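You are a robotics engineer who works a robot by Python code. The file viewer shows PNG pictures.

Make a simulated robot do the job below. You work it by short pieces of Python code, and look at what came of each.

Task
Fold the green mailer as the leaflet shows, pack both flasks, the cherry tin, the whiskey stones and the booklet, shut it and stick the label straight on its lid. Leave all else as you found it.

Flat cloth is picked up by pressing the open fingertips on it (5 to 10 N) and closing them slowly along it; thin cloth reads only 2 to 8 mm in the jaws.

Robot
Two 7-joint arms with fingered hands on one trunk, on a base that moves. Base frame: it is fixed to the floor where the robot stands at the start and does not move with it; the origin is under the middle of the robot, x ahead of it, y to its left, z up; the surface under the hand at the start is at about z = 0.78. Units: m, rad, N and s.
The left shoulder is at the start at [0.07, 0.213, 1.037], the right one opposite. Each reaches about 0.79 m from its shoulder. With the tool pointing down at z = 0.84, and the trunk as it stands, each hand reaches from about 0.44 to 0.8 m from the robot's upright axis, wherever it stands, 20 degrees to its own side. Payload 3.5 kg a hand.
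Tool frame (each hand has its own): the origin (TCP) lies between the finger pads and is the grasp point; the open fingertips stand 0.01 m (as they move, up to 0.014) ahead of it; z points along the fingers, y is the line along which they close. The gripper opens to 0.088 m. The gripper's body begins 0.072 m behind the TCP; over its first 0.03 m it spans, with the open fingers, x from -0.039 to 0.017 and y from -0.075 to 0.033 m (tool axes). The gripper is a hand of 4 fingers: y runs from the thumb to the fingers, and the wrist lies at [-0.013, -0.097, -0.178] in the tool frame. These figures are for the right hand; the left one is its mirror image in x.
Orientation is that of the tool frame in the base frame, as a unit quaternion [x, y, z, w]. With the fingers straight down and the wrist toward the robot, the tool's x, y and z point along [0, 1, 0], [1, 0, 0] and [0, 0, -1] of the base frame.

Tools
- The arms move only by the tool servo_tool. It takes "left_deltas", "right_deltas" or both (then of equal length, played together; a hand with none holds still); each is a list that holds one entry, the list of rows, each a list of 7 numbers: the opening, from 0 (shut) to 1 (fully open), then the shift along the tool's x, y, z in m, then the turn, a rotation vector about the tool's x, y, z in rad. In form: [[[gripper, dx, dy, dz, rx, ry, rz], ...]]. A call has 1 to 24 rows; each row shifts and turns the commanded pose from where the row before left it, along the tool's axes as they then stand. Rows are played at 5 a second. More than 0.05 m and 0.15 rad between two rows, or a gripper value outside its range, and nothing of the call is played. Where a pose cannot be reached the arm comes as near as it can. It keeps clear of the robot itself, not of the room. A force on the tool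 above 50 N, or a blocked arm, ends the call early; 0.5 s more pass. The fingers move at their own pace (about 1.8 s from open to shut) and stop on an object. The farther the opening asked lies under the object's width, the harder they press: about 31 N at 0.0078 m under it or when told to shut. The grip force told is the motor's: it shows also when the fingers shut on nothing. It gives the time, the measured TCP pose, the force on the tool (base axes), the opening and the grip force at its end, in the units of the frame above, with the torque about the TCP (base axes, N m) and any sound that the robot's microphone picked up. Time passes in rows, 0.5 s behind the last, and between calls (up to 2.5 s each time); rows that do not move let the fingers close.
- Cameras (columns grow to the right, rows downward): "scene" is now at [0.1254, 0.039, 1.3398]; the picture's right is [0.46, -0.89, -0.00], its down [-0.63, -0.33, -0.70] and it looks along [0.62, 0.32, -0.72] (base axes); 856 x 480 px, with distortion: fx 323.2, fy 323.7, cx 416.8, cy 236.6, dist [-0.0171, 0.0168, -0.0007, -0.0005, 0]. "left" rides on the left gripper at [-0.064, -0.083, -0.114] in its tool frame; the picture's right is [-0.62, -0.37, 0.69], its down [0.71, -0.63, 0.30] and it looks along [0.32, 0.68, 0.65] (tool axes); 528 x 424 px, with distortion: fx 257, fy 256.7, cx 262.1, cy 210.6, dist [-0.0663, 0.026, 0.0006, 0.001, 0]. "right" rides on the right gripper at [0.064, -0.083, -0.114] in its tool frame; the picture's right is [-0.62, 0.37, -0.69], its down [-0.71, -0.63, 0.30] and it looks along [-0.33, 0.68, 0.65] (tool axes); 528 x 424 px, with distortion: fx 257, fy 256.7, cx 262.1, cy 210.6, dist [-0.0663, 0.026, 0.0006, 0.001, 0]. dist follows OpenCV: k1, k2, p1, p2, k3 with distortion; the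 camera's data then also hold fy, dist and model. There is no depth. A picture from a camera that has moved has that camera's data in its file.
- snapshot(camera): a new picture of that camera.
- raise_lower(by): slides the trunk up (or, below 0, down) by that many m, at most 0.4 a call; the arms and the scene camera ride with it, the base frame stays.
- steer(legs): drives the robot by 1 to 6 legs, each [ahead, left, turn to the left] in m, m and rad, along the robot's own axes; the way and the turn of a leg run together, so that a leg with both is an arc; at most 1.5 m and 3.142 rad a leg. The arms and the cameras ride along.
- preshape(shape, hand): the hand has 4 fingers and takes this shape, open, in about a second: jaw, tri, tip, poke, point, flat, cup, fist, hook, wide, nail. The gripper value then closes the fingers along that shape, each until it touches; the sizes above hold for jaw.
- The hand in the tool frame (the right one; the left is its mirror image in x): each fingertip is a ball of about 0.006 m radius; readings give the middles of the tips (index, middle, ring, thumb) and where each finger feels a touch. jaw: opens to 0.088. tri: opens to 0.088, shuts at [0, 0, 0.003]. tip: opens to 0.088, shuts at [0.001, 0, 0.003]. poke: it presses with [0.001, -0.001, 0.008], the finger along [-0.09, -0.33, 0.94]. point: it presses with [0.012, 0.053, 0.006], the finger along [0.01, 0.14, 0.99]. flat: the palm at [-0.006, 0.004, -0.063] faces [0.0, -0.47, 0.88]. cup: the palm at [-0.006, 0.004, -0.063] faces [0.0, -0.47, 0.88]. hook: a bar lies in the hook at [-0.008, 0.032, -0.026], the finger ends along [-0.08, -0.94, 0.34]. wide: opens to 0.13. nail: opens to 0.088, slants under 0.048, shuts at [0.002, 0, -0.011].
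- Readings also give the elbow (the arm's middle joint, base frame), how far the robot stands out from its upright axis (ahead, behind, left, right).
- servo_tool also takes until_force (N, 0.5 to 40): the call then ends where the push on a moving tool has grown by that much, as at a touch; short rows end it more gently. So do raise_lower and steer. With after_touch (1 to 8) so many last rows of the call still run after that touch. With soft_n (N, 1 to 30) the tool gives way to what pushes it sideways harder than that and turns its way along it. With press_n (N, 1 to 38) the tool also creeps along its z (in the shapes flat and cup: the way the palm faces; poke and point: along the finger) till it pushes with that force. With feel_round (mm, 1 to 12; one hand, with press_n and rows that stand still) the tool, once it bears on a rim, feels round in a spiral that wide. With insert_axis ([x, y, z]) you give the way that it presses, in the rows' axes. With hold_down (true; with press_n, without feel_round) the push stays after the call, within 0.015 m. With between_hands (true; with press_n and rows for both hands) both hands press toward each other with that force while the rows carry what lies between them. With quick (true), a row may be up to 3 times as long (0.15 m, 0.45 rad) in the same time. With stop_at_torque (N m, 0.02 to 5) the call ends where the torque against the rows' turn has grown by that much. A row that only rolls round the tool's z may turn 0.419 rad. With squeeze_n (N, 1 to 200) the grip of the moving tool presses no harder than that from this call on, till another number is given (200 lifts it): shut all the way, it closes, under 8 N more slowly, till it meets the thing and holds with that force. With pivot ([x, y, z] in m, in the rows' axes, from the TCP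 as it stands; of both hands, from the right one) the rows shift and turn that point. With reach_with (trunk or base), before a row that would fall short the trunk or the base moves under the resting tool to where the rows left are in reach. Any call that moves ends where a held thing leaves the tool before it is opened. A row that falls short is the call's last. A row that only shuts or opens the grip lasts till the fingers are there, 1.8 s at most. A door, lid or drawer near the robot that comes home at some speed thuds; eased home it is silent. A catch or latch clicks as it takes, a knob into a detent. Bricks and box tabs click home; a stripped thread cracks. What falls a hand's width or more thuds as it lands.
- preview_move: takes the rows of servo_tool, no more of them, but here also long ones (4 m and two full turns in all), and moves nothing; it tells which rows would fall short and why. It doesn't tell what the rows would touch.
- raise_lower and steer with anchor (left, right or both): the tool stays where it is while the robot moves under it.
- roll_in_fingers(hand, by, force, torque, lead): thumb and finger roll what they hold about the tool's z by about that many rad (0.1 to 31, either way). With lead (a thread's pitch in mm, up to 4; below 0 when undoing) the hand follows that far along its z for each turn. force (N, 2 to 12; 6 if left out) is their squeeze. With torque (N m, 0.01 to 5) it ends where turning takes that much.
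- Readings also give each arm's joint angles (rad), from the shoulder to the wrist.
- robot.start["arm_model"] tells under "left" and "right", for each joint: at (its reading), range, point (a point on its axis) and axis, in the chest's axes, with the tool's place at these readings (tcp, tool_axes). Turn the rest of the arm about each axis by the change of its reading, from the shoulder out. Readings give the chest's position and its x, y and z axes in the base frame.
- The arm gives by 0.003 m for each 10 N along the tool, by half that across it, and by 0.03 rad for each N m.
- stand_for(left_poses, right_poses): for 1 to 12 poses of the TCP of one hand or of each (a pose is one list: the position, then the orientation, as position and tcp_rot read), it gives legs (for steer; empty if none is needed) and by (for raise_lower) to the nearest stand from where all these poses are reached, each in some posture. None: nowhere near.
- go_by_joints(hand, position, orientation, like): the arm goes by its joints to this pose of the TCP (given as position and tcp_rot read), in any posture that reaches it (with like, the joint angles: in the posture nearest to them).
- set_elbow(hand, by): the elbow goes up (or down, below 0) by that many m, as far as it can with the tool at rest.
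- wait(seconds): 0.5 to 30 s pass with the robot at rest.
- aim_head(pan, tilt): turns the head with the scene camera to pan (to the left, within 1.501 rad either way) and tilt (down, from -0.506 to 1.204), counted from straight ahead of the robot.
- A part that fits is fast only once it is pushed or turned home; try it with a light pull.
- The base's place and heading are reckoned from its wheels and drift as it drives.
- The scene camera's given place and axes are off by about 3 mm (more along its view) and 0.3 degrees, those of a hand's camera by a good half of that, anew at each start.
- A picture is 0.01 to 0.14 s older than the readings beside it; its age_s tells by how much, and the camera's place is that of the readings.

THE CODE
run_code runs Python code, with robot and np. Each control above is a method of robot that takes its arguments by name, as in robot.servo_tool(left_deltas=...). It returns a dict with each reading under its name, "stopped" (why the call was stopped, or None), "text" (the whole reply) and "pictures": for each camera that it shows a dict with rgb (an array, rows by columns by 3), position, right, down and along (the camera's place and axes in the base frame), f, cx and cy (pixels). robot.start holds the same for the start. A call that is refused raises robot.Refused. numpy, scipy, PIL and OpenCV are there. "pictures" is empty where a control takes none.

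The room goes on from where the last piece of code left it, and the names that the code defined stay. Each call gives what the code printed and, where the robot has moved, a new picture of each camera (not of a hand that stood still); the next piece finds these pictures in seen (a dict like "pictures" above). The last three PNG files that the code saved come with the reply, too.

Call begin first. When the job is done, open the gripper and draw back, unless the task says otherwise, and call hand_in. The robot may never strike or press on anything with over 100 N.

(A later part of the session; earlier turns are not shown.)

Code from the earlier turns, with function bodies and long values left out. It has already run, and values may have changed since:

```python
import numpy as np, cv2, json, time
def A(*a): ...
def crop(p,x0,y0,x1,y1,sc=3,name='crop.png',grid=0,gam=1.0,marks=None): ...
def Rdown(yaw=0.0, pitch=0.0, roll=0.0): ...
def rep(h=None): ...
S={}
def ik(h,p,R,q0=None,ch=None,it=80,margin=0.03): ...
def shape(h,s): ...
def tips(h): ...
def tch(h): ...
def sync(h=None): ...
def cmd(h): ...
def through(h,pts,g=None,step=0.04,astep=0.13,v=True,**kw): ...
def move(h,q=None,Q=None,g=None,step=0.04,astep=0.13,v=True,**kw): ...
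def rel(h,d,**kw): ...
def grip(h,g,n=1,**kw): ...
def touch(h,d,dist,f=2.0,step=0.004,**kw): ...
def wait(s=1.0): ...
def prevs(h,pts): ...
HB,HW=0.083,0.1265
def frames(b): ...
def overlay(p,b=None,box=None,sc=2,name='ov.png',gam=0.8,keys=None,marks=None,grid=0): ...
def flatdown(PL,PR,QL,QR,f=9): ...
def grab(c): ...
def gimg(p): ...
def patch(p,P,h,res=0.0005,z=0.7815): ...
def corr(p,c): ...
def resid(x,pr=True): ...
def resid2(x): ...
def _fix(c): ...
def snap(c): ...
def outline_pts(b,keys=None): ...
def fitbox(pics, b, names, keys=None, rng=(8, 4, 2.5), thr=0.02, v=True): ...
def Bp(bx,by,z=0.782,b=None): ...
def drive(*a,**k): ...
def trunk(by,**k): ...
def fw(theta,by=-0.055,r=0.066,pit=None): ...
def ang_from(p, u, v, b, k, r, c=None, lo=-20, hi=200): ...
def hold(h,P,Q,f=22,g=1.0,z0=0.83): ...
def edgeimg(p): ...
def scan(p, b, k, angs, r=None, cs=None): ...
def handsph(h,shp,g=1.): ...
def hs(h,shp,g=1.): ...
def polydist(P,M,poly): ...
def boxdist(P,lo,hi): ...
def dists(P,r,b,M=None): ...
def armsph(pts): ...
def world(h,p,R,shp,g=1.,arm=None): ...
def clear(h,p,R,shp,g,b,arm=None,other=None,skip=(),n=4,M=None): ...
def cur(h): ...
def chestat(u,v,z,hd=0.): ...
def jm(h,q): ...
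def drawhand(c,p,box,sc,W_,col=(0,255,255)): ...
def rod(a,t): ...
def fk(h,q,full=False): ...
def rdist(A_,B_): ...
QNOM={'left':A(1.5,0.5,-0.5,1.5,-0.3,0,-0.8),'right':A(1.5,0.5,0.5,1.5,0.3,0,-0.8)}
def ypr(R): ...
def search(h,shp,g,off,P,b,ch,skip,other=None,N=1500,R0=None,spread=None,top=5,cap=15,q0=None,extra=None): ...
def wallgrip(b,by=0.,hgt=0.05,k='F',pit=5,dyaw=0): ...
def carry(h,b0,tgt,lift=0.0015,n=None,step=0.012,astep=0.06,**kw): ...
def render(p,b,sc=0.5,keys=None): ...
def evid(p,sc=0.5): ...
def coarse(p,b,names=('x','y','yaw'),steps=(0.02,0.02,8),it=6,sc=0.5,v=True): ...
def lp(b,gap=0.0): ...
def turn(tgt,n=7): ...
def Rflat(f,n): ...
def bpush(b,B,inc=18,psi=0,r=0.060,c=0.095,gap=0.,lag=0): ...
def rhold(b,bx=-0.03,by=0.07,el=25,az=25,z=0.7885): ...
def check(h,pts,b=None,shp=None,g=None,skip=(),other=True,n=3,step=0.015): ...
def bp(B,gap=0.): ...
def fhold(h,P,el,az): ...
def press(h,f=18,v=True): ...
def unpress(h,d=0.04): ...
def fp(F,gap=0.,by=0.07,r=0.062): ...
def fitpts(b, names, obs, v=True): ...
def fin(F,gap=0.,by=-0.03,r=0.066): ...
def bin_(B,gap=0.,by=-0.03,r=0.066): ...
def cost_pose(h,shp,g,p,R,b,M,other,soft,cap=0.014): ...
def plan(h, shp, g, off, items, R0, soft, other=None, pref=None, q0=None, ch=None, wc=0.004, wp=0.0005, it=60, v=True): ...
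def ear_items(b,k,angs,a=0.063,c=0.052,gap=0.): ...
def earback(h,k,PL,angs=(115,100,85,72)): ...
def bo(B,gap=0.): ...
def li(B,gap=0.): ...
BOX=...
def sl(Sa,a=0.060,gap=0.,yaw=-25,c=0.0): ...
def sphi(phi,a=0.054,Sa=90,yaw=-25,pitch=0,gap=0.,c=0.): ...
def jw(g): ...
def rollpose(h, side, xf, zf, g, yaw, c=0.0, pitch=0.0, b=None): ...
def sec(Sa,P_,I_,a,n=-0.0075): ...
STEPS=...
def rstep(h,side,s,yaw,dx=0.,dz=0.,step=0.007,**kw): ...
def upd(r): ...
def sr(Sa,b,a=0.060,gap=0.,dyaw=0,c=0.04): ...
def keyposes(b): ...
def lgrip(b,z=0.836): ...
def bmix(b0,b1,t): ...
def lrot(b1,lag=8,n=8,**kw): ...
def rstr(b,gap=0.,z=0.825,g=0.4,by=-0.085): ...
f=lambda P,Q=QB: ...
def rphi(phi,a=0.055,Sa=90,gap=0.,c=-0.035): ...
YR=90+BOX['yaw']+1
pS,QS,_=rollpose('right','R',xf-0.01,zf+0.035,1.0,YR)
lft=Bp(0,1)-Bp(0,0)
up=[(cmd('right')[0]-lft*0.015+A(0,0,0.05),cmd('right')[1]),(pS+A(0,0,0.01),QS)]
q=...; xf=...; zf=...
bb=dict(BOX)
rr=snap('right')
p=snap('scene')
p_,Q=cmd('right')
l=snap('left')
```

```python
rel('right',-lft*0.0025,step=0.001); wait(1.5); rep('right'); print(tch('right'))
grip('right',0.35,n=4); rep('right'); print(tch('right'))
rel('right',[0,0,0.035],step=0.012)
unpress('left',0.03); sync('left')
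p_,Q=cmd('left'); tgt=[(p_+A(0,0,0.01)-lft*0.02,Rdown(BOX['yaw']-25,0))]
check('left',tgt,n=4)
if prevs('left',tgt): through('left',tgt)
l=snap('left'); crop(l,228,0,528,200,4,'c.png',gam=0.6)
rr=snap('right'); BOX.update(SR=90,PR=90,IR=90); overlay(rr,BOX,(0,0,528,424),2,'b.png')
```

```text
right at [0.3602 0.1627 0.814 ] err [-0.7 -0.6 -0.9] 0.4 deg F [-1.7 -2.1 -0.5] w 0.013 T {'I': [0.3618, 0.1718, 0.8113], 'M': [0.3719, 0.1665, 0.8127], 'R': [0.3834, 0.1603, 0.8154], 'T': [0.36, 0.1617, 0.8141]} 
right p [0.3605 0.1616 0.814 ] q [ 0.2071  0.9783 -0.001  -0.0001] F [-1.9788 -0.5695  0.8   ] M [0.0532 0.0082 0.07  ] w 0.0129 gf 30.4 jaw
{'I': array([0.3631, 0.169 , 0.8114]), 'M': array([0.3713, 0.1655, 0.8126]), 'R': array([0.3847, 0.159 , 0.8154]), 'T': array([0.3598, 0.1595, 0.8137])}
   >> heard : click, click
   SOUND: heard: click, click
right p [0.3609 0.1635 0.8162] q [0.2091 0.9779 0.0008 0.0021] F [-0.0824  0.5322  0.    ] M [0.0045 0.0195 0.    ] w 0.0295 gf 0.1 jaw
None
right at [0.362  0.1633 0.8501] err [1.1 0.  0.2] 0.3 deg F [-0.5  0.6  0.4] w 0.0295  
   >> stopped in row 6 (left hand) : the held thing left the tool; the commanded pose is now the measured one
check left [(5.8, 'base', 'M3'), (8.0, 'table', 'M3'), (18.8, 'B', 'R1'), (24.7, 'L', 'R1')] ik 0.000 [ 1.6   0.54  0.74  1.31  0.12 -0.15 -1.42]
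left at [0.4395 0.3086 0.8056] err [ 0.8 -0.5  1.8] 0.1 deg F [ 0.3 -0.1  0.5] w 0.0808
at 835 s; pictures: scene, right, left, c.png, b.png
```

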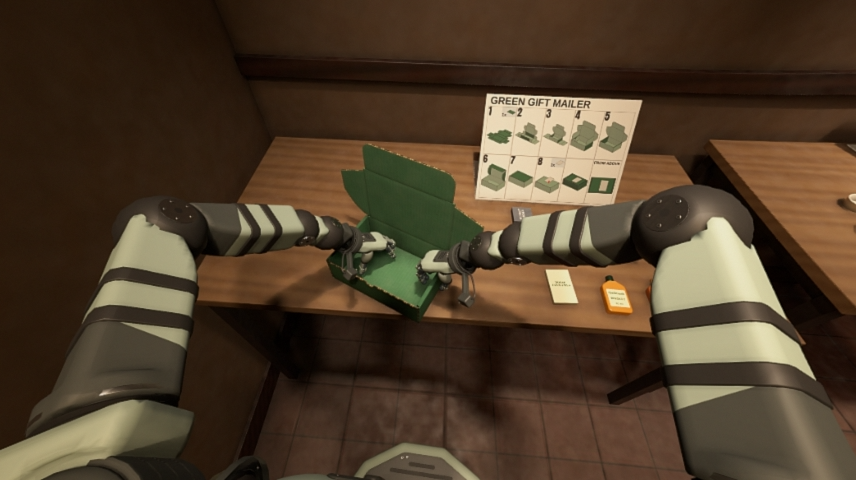

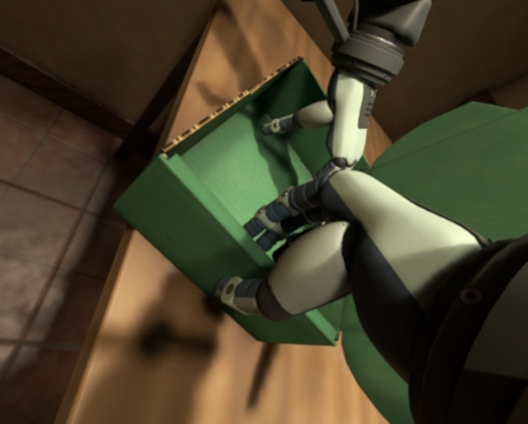

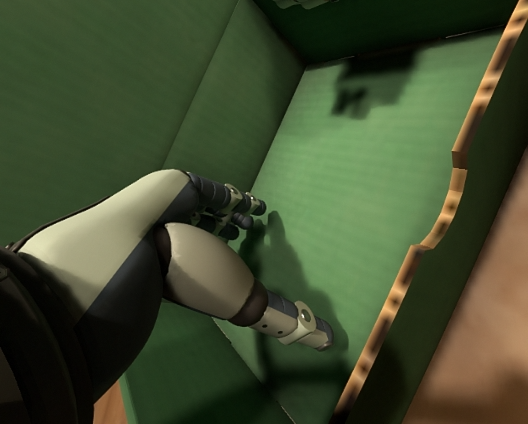

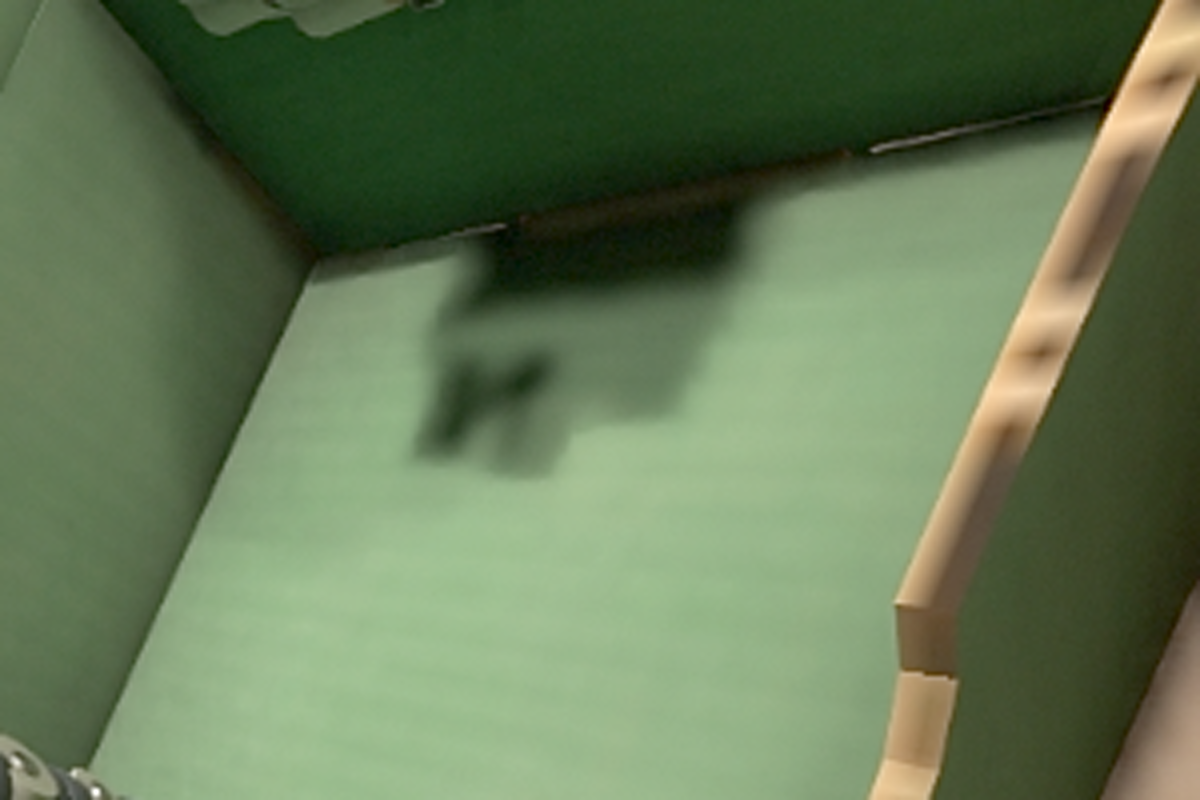

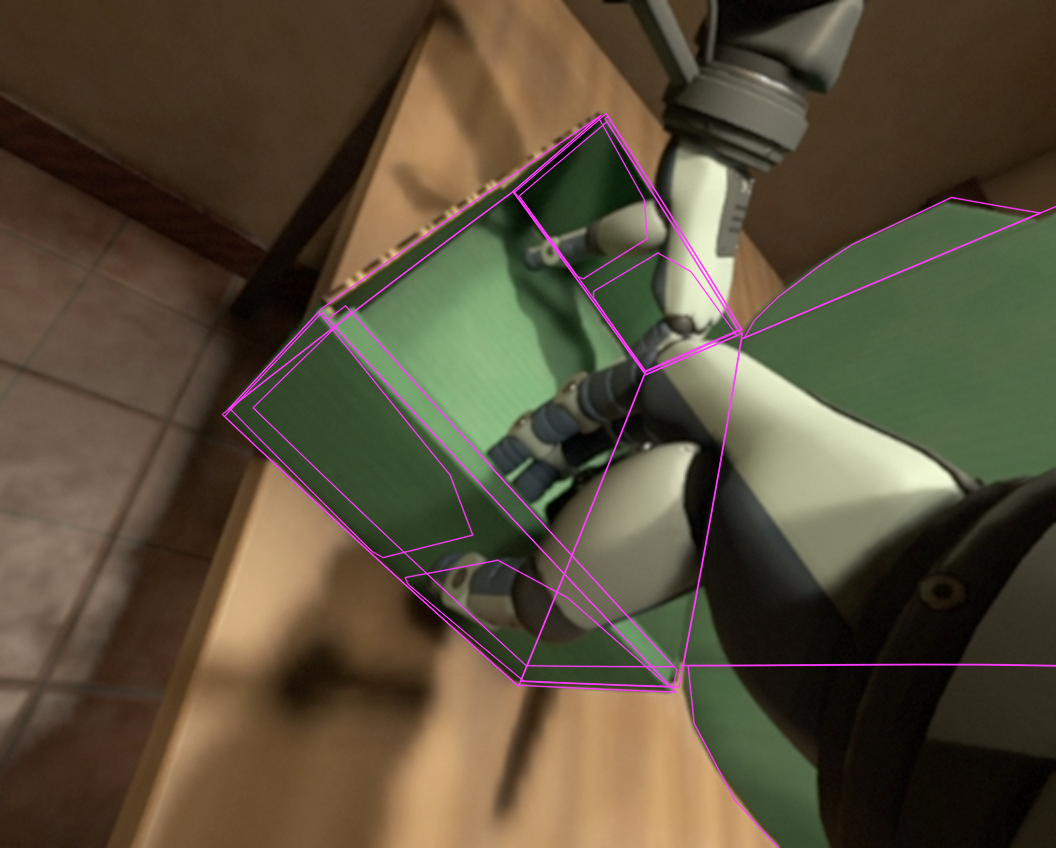

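```python
rel('right',[0,0,0.03],step=0.015); grip('right',0.0,n=3,squeeze_n=20)
p=snap('scene'); rr=snap('right'); BOX.update(fitbox([p,rr],BOX,['x','y','yaw']))
move('right',Bp(-0.002,-HW+0.0065,0.876),Rdown(YR))
touch('right',[0,0,-1],0.02,2.0,step=0.003)
for i in range(4):
    rel('right',[0,0,-0.002],step=0.001)
    if S['right_contact_force'][2]>15: break
l=snap('left'); crop(l,228,0,528,130,4,'c.png',gam=0.6)
```

```text
right at [0.3611 0.1638 0.8793] err [ 0.2  0.5 -0.6] 0.3 deg F [-0.2 -0.5 -0.4] w 0.0295  
fit {'x': 0.421, 'y': 0.2719, 'yaw': -25.5198} n 314 med px 0.90
right at [0.3684 0.1638 0.877 ] err [ 0.9 -0.7  1. ] 0.3 deg F [ 0.4 -0.1  0.2] w 0.0002  
   >> stopped in row 4 (right hand) : the force on the tool changed by as much as was asked; the commanded pose now lies on the row's line, as far along as the tool got
right at [0.3682 0.1647 0.8727] err [ 0.7  0.2 16.7] 0.3 deg F [-0.5  0.1  0. ] w 0.0002  STOP: stopped in row 4 (right hand): the force on the tool changed by as muc
right at [0.3682 0.1649 0.8724] err [0.  0.2 1.7] 0.2 deg F [0.2 0.7 2.2] w 0.0002  
right at [0.3682 0.1647 0.8713] err [0.  0.  2.6] 0.3 deg F [-0.7 -1.   5.9] w 0.0002  
right at [0.3684 0.1652 0.8711] err [0.2 0.5 4.4] 0.4 deg F [0.1 0.1 8. ] w 0.0002  
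right at [0.3685 0.1662 0.8716] err [0.3 1.5 6.9] 0.5 deg F [-1.6  0.1 10.9] w 0.0002
at 843 s; pictures: scene, right, c.png
```

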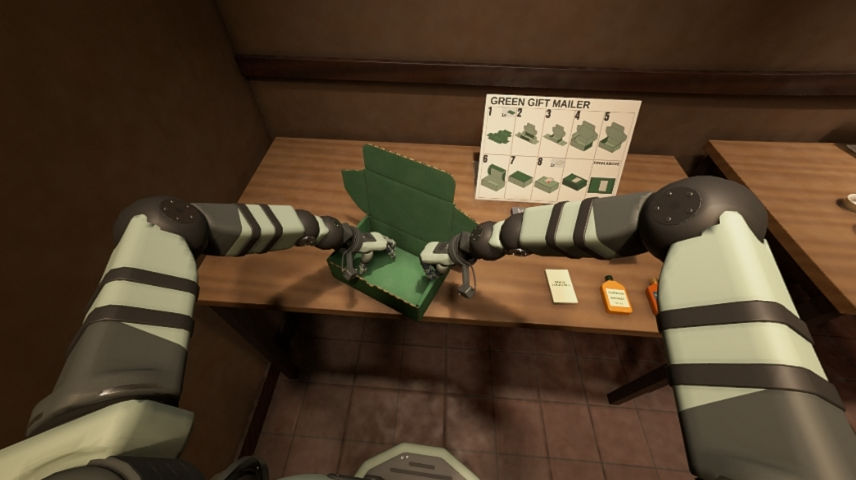

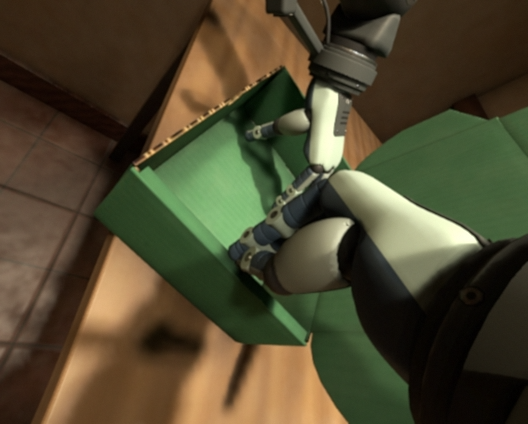

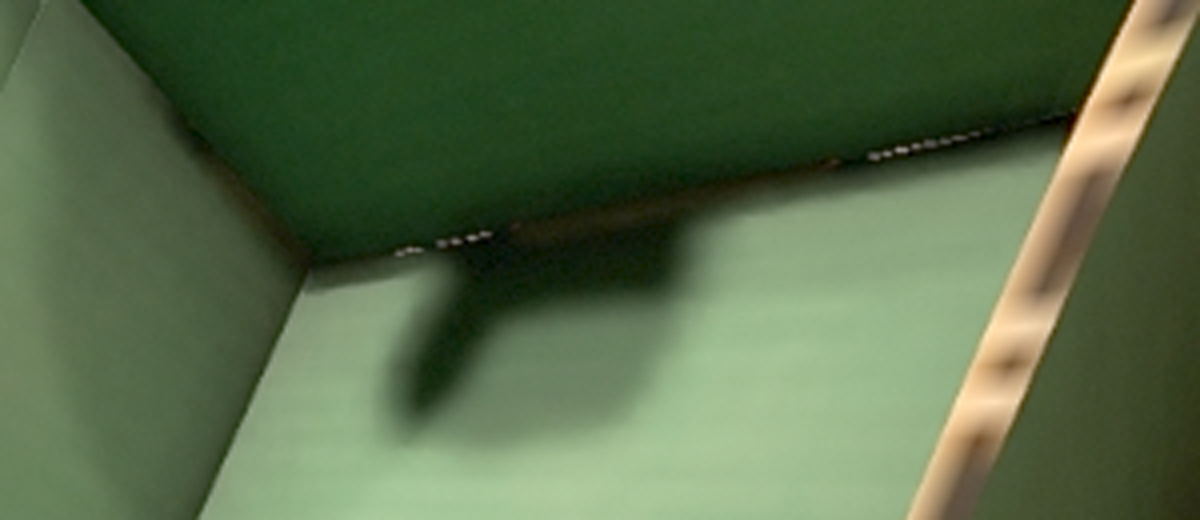

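```python
for i in range(4):
    rel('right',[0,0,-0.002],step=0.001)
    if S['right_contact_force'][2]>19: break
wait(0.8); rep('right')
l=snap('left'); crop(l,228,0,528,130,4,'c.png',gam=0.6)
rel('right',[0,0,0.02],step=0.003); sync('right'); rel('right',[0,0,0.02],step=0.01)
l=snap('left'); crop(l,228,0,528,130,4,'a.png',gam=0.6); crop(l,150,290,380,424,5,'b.png',gam=0.6)
```

```text
right at [0.3695 0.166  0.8702] err [1.3 1.3 7.5] 0.6 deg F [-1.2 -0.2 14.4] w 0.0002  
right at [0.3683 0.1654 0.8694] err [0.1 0.7 8.7] 0.7 deg F [-1.7 -2.8 20.3] w 0.0002  
right p [0.3683 0.1653 0.8694] q [0.21   0.9777 0.0044 0.0055] F [-1.5667 -1.8962 18.6   ] M [-0.0922  0.0008  0.02  ] w 0.0002 gf 20.6 jaw
right at [0.3663 0.1653 0.8801] err [-1.9  0.6 -0.6] 0.0 deg F [ 0.3 -0.1  0.1] w 0.0002  
right at [0.3672 0.1645 0.8996] err [ 0.9 -0.8 -0.5] 0.0 deg F [ 0.5 -0.7  0.4] w 0.0002
at 848 s; pictures: scene, right, c.png, a.png, b.png
```

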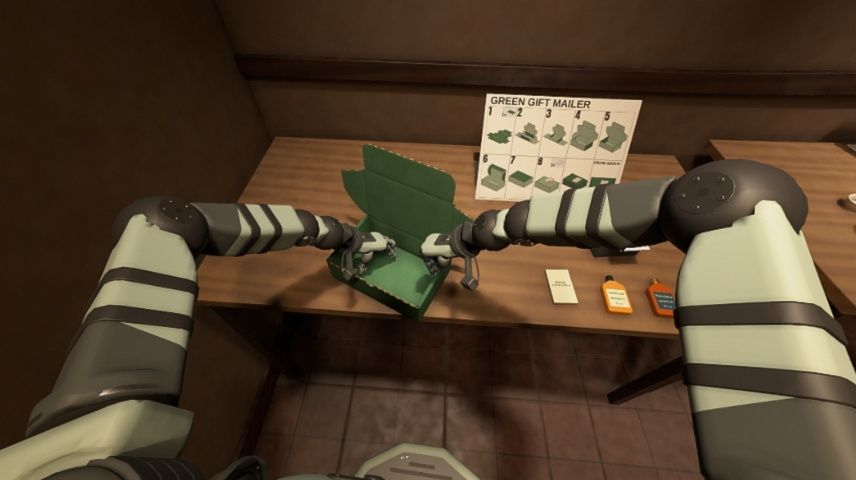

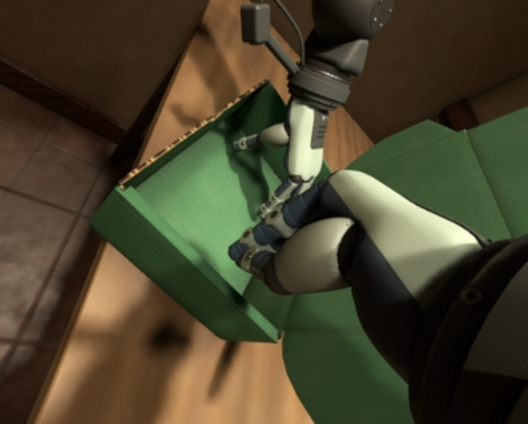

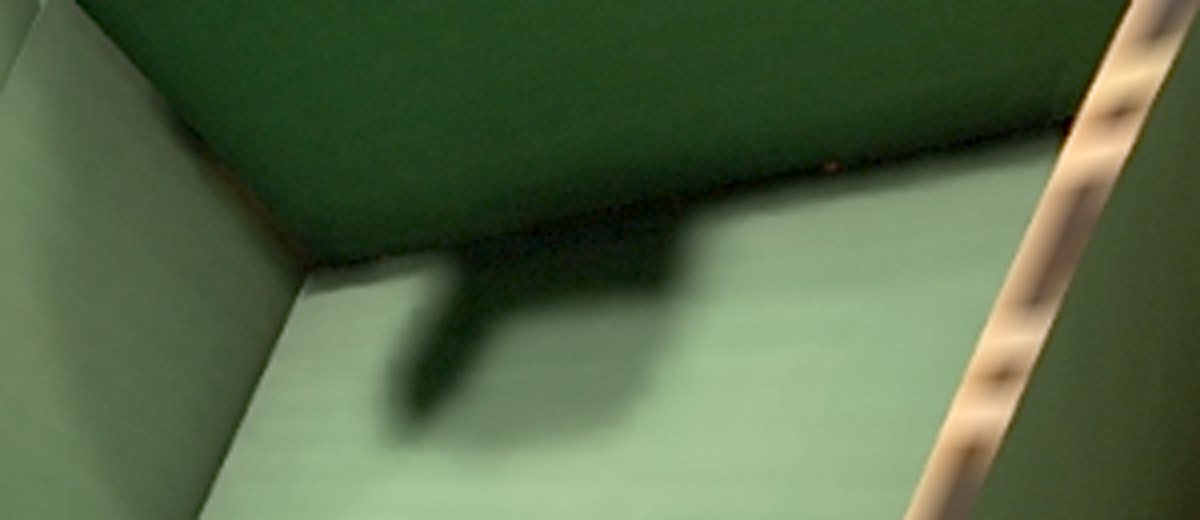

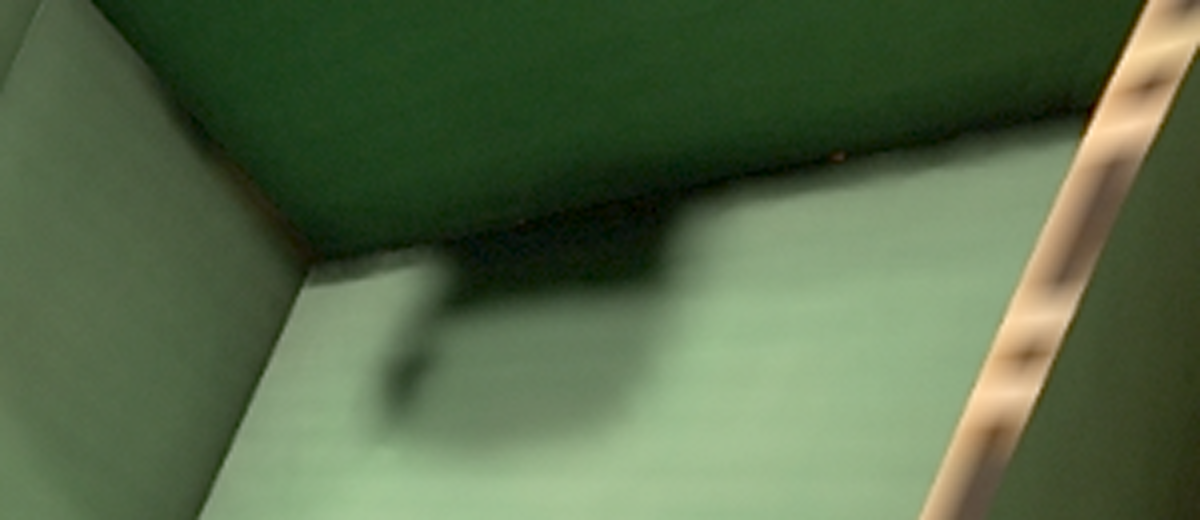

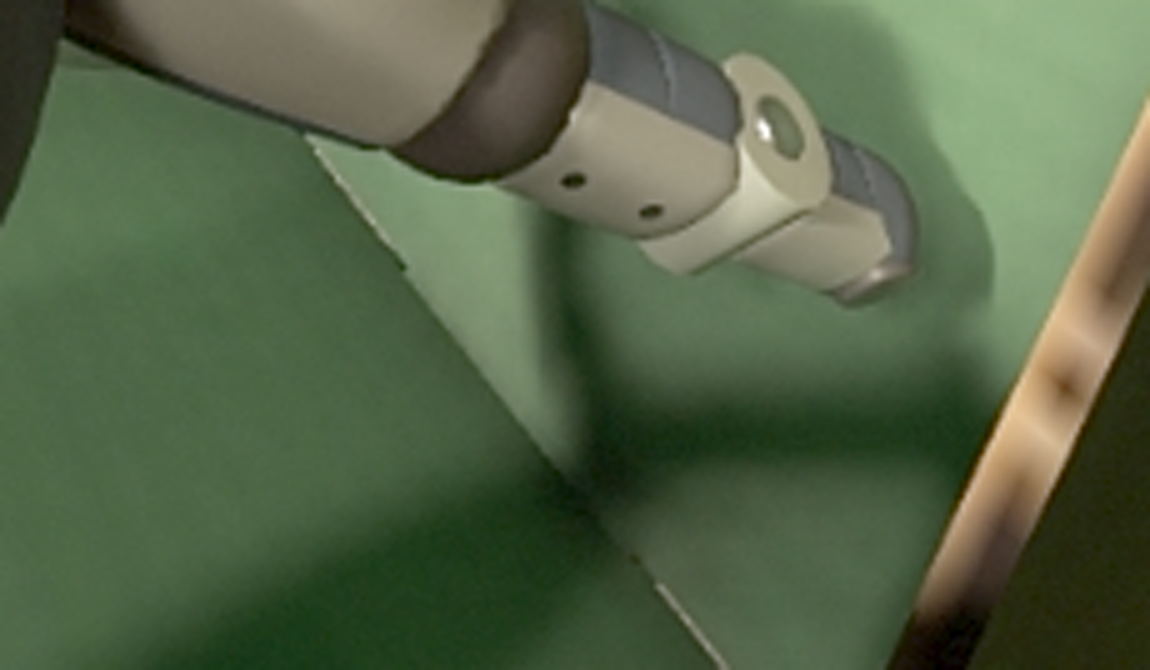

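```python
p_,Q=cmd('left'); Ql=Rdown(BOX['yaw']-35,0)
w=[(p_+A(-0.005,0.012,0.09),Q,0.9),(Bp(0.0,HW-0.0075,0.895),Ql,0.0)]
check('left',w,n=4)
if prevs('left',w+[(Bp(0.0,HW-0.0075,0.86),Ql)]):
    through('left',w,step=0.025); grip('left',0.0,n=2,squeeze_n=20); sync('left'); move('left',Bp(0.0,HW-0.0075,0.880),Ql)
l=snap('left'); rr=snap('right'); overlay(l,BOX,(0,0,528,424),2,'a.png',marks=tips('left')); crop(rr,200,50,400,200,5,'b.png',gam=0.6)
T_=tips('left'); Mi=np.linalg.inv(frames(BOX)['base']); print((Mi@np.c_[T_,np.ones(4)].T).T[:,:3])
```

```text
check left [(19.6, 'B', 'R1'), (20.2, 'L', 'R1'), (23.4, 'IL', 'T3'), (23.6, 'SL', 'T3')] ik 0.000 [ 1.78  0.61  0.67  1.15  0.16 -0.59 -1.58]
left at [0.4715 0.3793 0.8967] err [-0.7  0.   1.7] 0.3 deg F [-0.  -0.5 -0.2] w 0.0631  
left at [0.4732 0.3772 0.8785] err [ 1.  -2.1 -1.5] 0.6 deg F [0.2 0.4 0.1] w 0.0272  
[[ 0.037   0.0861  0.094 ]
 [ 0.0092  0.1228  0.0937]
 [ 0.0181  0.1336  0.0975]
 [-0.0111  0.1262  0.0943]]
at 852 s; pictures: scene, left, a.png, b.png
```

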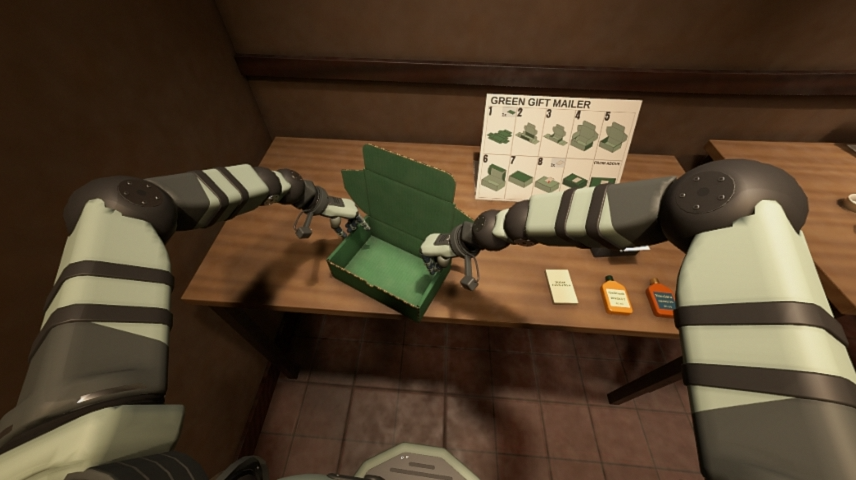

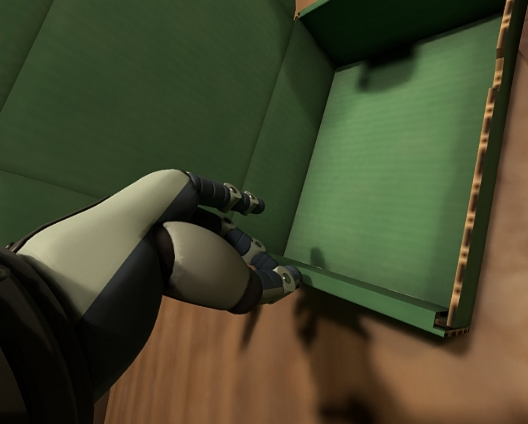

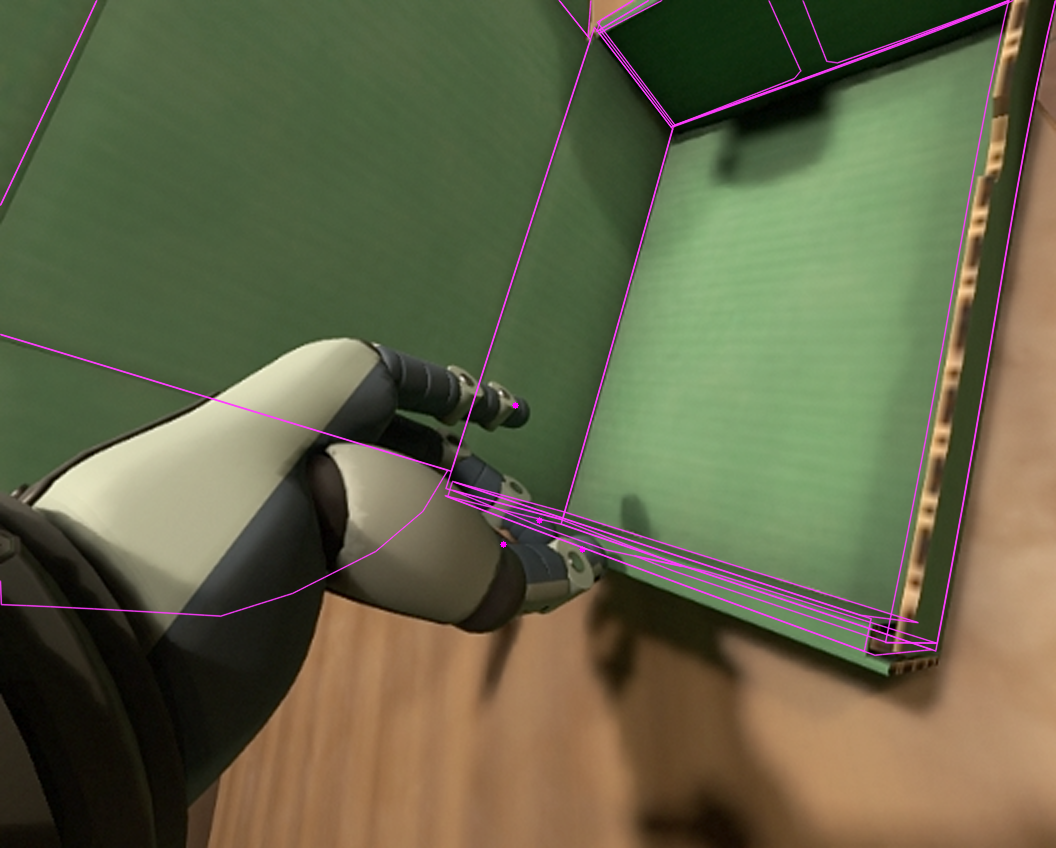

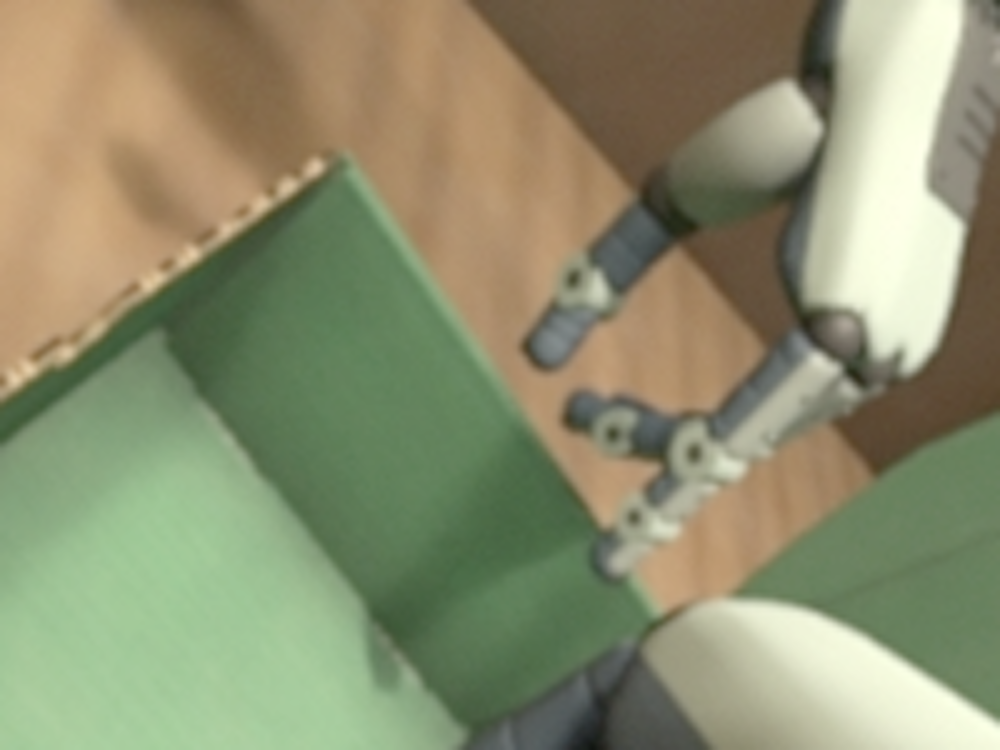

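```python
rel('left',[0,0,0.02],v=False); shape('left','jaw'); sync('left'); grip('left',0.0,n=3); rep('left'); print(S['left_fingertips'])
if S['left_grip_width']<0.004:
    move('left',Bp(0.0,0.1225,0.880),Ql)
    touch('left',[0,0,-1],0.02,2.0,step=0.003)
    for i in range(8):
        rel('left',[0,0,-0.002],step=0.001)
        if S['left_contact_force'][2]>18 or np.hypot(*S['left_contact_force'][:2])>6: break
    rr=snap('right'); crop(rr,200,50,400,200,5,'b.png',gam=0.6); l=snap('left'); overlay(l,BOX,(0,0,528,424),2,'a.png',marks=tips('left'))
```

```text
left p [0.4721 0.379  0.8997] q [ 0.9683  0.2499  0.0003 -0.003 ] F [-0.4948 -0.8094  0.6   ] M [0.0022 0.0097 0.04  ] w 0.0 gf 20.3 jaw
[[-0.0077, 0.0008, 0.0028], [0.0081, 0.0014, 0.0028], [0.0231, 0.0034, -0.0006], [0.0007, -0.0006, 0.001]]
left at [0.4747 0.3817 0.8792] err [ 1.  -0.8 -0.8] 0.3 deg F [-0.5 -0.6  0.1] w 0.0  
   >> stopped in row 6 (left hand) : the force on the tool changed by as much as was asked; the commanded pose now lies on the row's line, as far along as the tool got
left at [0.4749 0.3815 0.871 ] err [ 1.2 -1.  11. ] 0.3 deg F [ 0.5 -0.9  1.1] w 0.0  STOP: stopped in row 6 (left hand): the force on the tool changed by as much
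left at [0.4765 0.3833 0.8705] err [1.6 1.8 1.5] 0.2 deg F [-0.   0.4  3.9] w 0.0 T {'T': [0.4773, 0.3823, 0.8694]} 
left at [0.4757 0.3806 0.8709] err [ 0.8 -0.9  3.9] 0.3 deg F [-1.2  1.5  7.8] w 0.0  
left at [0.4767 0.3809 0.8706] err [ 1.8 -0.6  5.6] 0.6 deg F [ 1.7 -0.4  9.3] w 0.0  
left at [0.478  0.3817 0.8693] err [3.1 0.2 6.3] 0.7 deg F [ 1.9  0.9 12.6] w 0.0 T {'I': [0.4709, 0.3818, 0.8685]} 
left at [0.4776 0.3807 0.8694] err [ 2.7 -0.8  8.4] 0.7 deg F [ 2.3  0.3 15.3] w 0.0 T {'I': [0.4692, 0.3813, 0.8676]} 
left at [0.4777 0.3806 0.8693] err [ 2.8 -0.9 10.3] 0.7 deg F [ 0.5  1.  18.3] w 0.0 T {'I': [0.4698, 0.3803, 0.8667]}
at 867 s; pictures: scene, left, b.png, a.png
```

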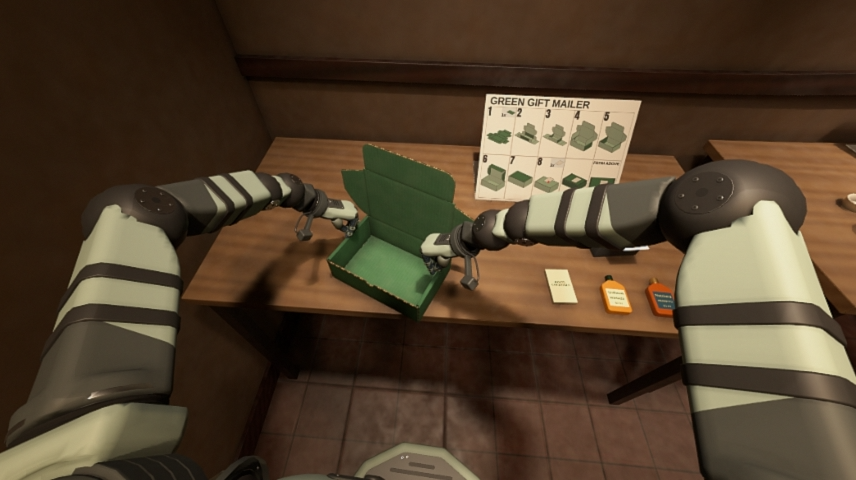

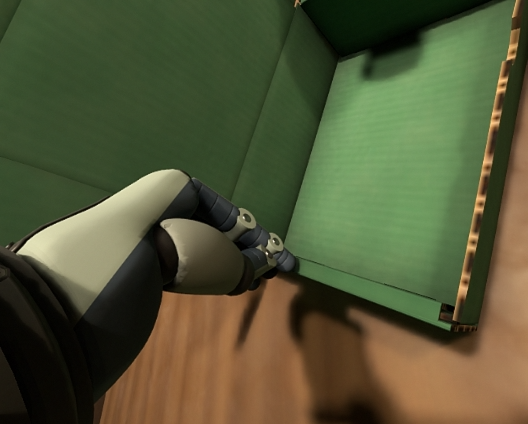

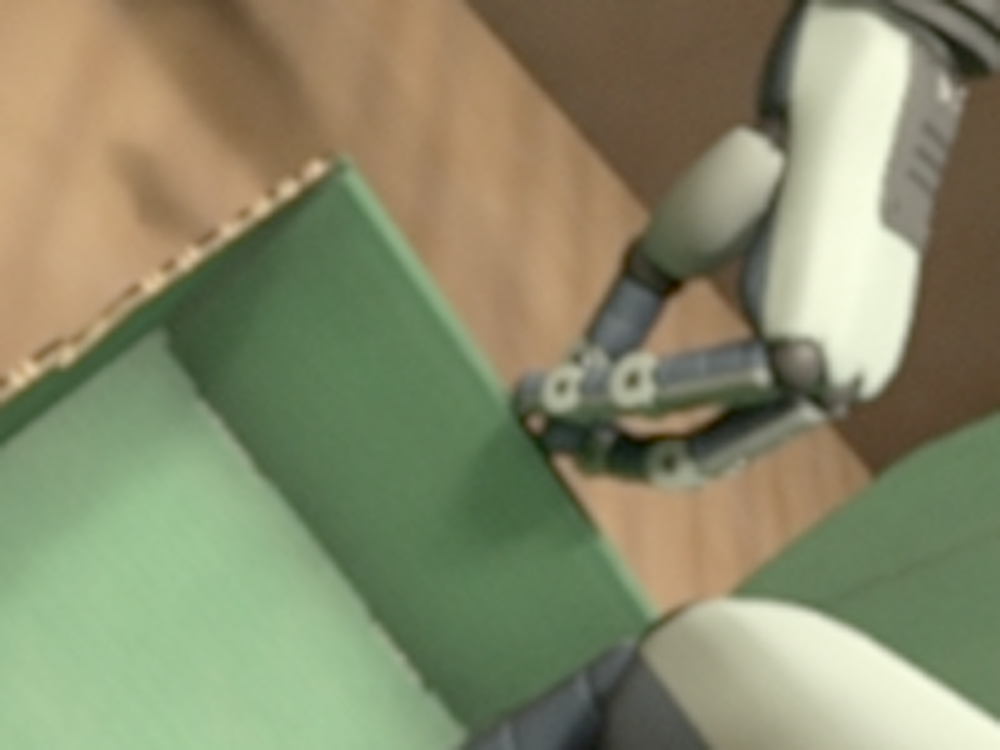

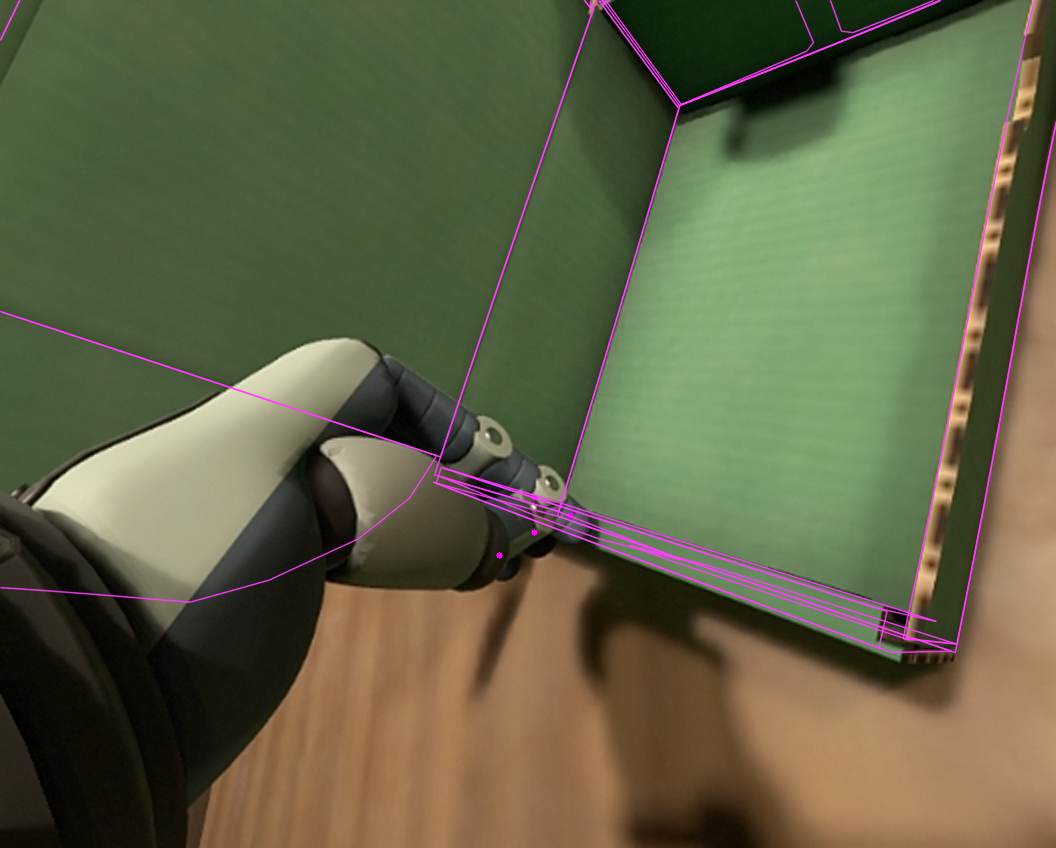

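```python
rel('left',[0,0,0.02],step=0.004); sync('left')
w=[(cmd('left')[0]+A(-0.03,0.03,0.05),Ql),(A(0.33,0.47,0.97),Rdown(-50,5))]
check('left',w)
if prevs('left',w): through('left',w)
shape('right','jaw'); sync('right')
def rgrip(b,z=0.845): return Bp(-0.008,-0.1213,z,b),Rdown(b['yaw']+91)
p=snap('scene'); rr=snap('right'); BOX.update(fitbox([p,rr],BOX,['x','y','yaw']))
pg,Qg=rgrip(BOX); through('right',[(pg+A(0,0,0.05),Qg,0.4)]); grip('right',0.4,n=3); through('right',[(pg,Qg,0.4)],step=0.015); grip('right',0.0,n=3,squeeze_n=10); rep('right')
b1=dict(BOX); b1.update(x=0.465,y=0.17,yaw=0)
w=[rgrip(bmix(BOX,b1,t)) for t in np.linspace(0,1,9)[1:]]
if prevs('right',w): through('right',w,step=0.012,astep=0.07)
p=snap('scene'); bb=fitbox([p],coarse(p,b1),['x','y','yaw']); overlay(p,bb,None,3,'a.png'); BOX.update(bb)
```

```text
left at [0.4755 0.3831 0.877 ] err [ 0.6  1.6 -2. ] 0.3 deg F [-0.6 -0.6  0.1] w 0.0  
check left [(15.6, 'SL', 'T3'), (15.8, 'IL', 'I3'), (27.5, 'FL', 'T3')] ik 0.000 [ 2.59  1.24  0.23  1.91  0.42 -0.33 -1.71]
left at [0.3266 0.47   0.9707] err [-3.4  0.   0.7] 0.5 deg F [-0.6  0.1  0. ] w 0.0  
fit {'x': 0.421, 'y': 0.2702, 'yaw': -25.362} n 325 med px 0.87
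right at [0.361  0.164  0.8963] err [-0.8 -0.1  1.3] 0.3 deg F [ 0.2  0.4 -0.1] w 0.0608  
right at [0.3612 0.1635 0.8462] err [-0.6 -0.6  1.2] 0.3 deg F [ 0.2 -0.  -0.6] w 0.0346  
right p [0.3613 0.1636 0.8465] q [ 0.2091  0.9779 -0.0002  0.002 ] F [-1.0268  0.4423  0.9   ] M [0.   0.   0.04] w 0.0042 gf 10.1 jaw
right at [0.4579 0.0476 0.8463] err [ 0.9 -1.1  1.3] 0.2 deg F [0.9 0.5 0.9] w 0.0035 T {'I': [0.4536, 0.0505, 0.8423], 'M': [0.4673, 0.0496, 0.8431], 'R': [0.481, 0.0494, 0.8459], 'T': [0.4576, 0.0403, 0.8433]} 
coarse {'x': 0.4775, 'y': 0.1663, 'yaw': -3.0}
fit {'x': 0.4726, 'y': 0.1682, 'yaw': -3.7611} n 168 med px 0.72
at 882 s; pictures: scene, right, left, a.png
```

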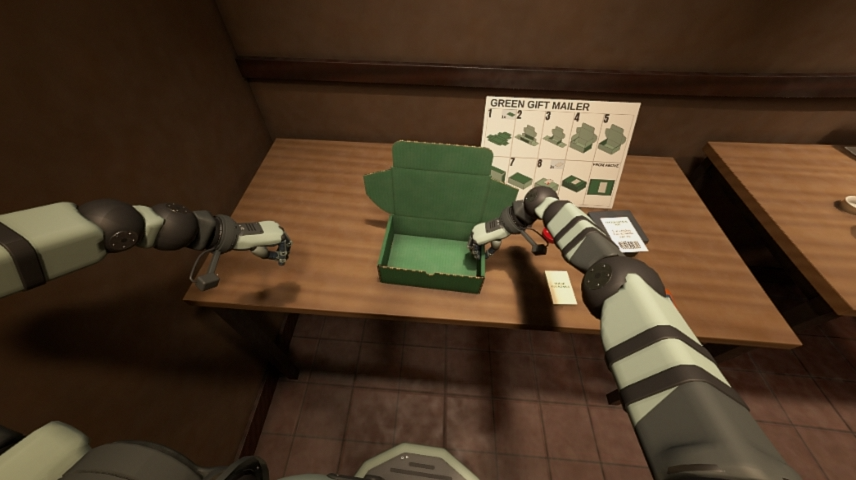

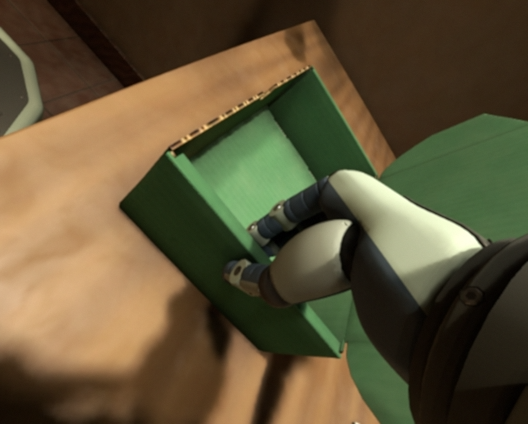

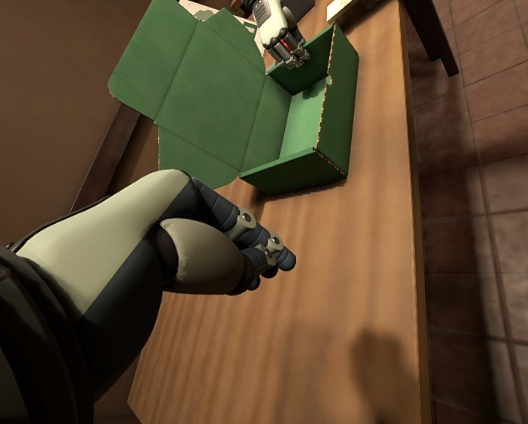

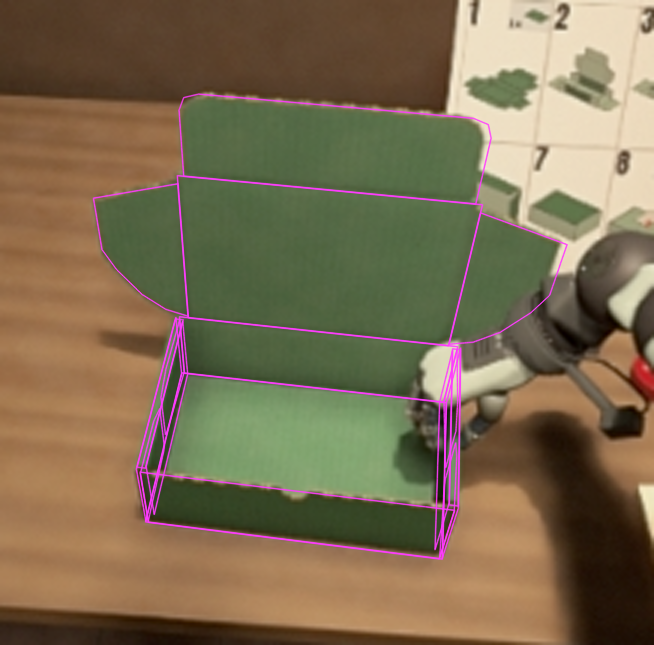

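```python
p_,Q=cmd('right'); move('right',p_+A(0.003,0,0),Rdown(98),astep=0.04); grip('right',0.4,n=3); sync('right'); rel('right',[0,0,0.06],step=0.015)
w=[(A(0.42,-0.03,0.95),Rdown(80)),(A(0.37,-0.15,0.96),Rdown(70))]
if prevs('right',w): through('right',w)
p=snap('scene'); rr=snap('right'); l=snap('left'); BOX.update(fitbox([p,rr,l],BOX,['x','y','yaw','B']))
KP=[('am',A(0.385,-0.39,0.7935),90),('wh',A(0.385,-0.28,0.7935),90),('tin',A(0.583,-0.172,0.79),70),('st',A(0.635,-0.086,0.79),90),('bk',A(0.41,-0.16,0.79),90),
    ('pA',Bp(0.022,0.058,0.797),0),('pB',Bp(-0.028,0.058,0.797),0),('pBup',Bp(-0.028,0.058,0.91),0),('pT',Bp(0.04,-0.062,0.795),90),('pS',Bp(-0.03,-0.062,0.795),90)]
res=[]
for u in (-0.15,-0.08,0.0):
  for v in (-0.05,0.05,0.13,0.2):
    for hd in (-0.2,0,0.25):
      for z in (1.15,1.25):
        ch=chestat(u,v,z,hd); o=[]
        for n,P,yw in KP:
            q,e,a,arm=ik('right',P,Rdown(yw),QNOM['right'],ch,it=40); o.append(-(e+.1*a)*10 if e+.1*a>0.002 else jm('right',q)[0])
        res.append((min(o),u,v,hd,z,np.round(o,2)))
res.sort(key=lambda r:-r[0])
for r_ in res[:8]: print(r_)
```

```text
right at [0.4559 0.0494 0.8462] err [-4.1  0.7  1.2] 2.7 deg F [-0.4  0.5  0.6] w 0.0035 T {'I': [0.4507, 0.0521, 0.8415], 'M': [0.4638, 0.0508, 0.8431], 'R': [0.4789, 0.051, 0.8462], 'T': [0.4565, 0.0428, 0.8431]} 
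right at [0.4559 0.0491 0.9088] err [ 0.1 -0.2  2.4] 0.0 deg F [-0.   0.3  0.5] w 0.0321  
right at [ 0.3707 -0.1514  0.9606] err [ 0.7 -1.4  0.6] 0.3 deg F [ 0.1  0.1 -0.3] w 0.0321  
fit {'x': 0.4721, 'y': 0.1697, 'yaw': -2.5173, 'B': 89.8595} n 506 med px 1.04
(0.18, 0.0, 0.13, 0.25, 1.15, array([0.61, 0.42, 1.13, 0.67, 0.54, 0.33, 0.18, 0.22, 0.87, 0.58]))
(0.1, 0.0, 0.05, 0.25, 1.15, array([0.44, 0.41, 1.09, 0.82, 0.53, 0.14, 0.1 , 0.12, 0.75, 0.69]))
(-0.02724219126125933, 0.0, 0.2, 0.25, 1.15, array([-0.03,  0.5 ,  0.89,  0.28,  0.5 ,  0.38,  0.22,  0.28,  0.85,  0.55]))
(-0.07543449211631256, 0.0, 0.05, 0.25, 1.25, array([ 0.76,  0.74,  0.99, -0.08,  0.81,  0.09,  0.08,  0.1 ,  0.66,  0.68]))
(-0.1566296785171595, 0.0, 0.05, 0, 1.15, array([ 0.72,  0.79,  0.91, -0.14,  0.7 ,  0.03,  0.03, -0.16,  0.42,  0.48]))
(-0.18326808910565565, 0.0, 0.13, 0.25, 1.25, array([ 0.53,  0.75,  0.72, -0.18,  0.83,  0.36,  0.32,  0.18,  0.83,  0.85]))
(-0.20432195929671934, 0.0, 0.13, 0, 1.15, array([ 0.73,  0.73,  0.85, -0.2 ,  0.82,  0.1 ,  0.08,  0.11,  0.6 ,  0.67]))
(-0.23963272178184436, 0.0, -0.05, 0.25, 1.25, array([ 0.74,  0.74,  1.  , -0.09,  0.73, -0.24, -0.08,  0.03,  0.41,  0.44]))
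at 890 s; pictures: scene, right
```

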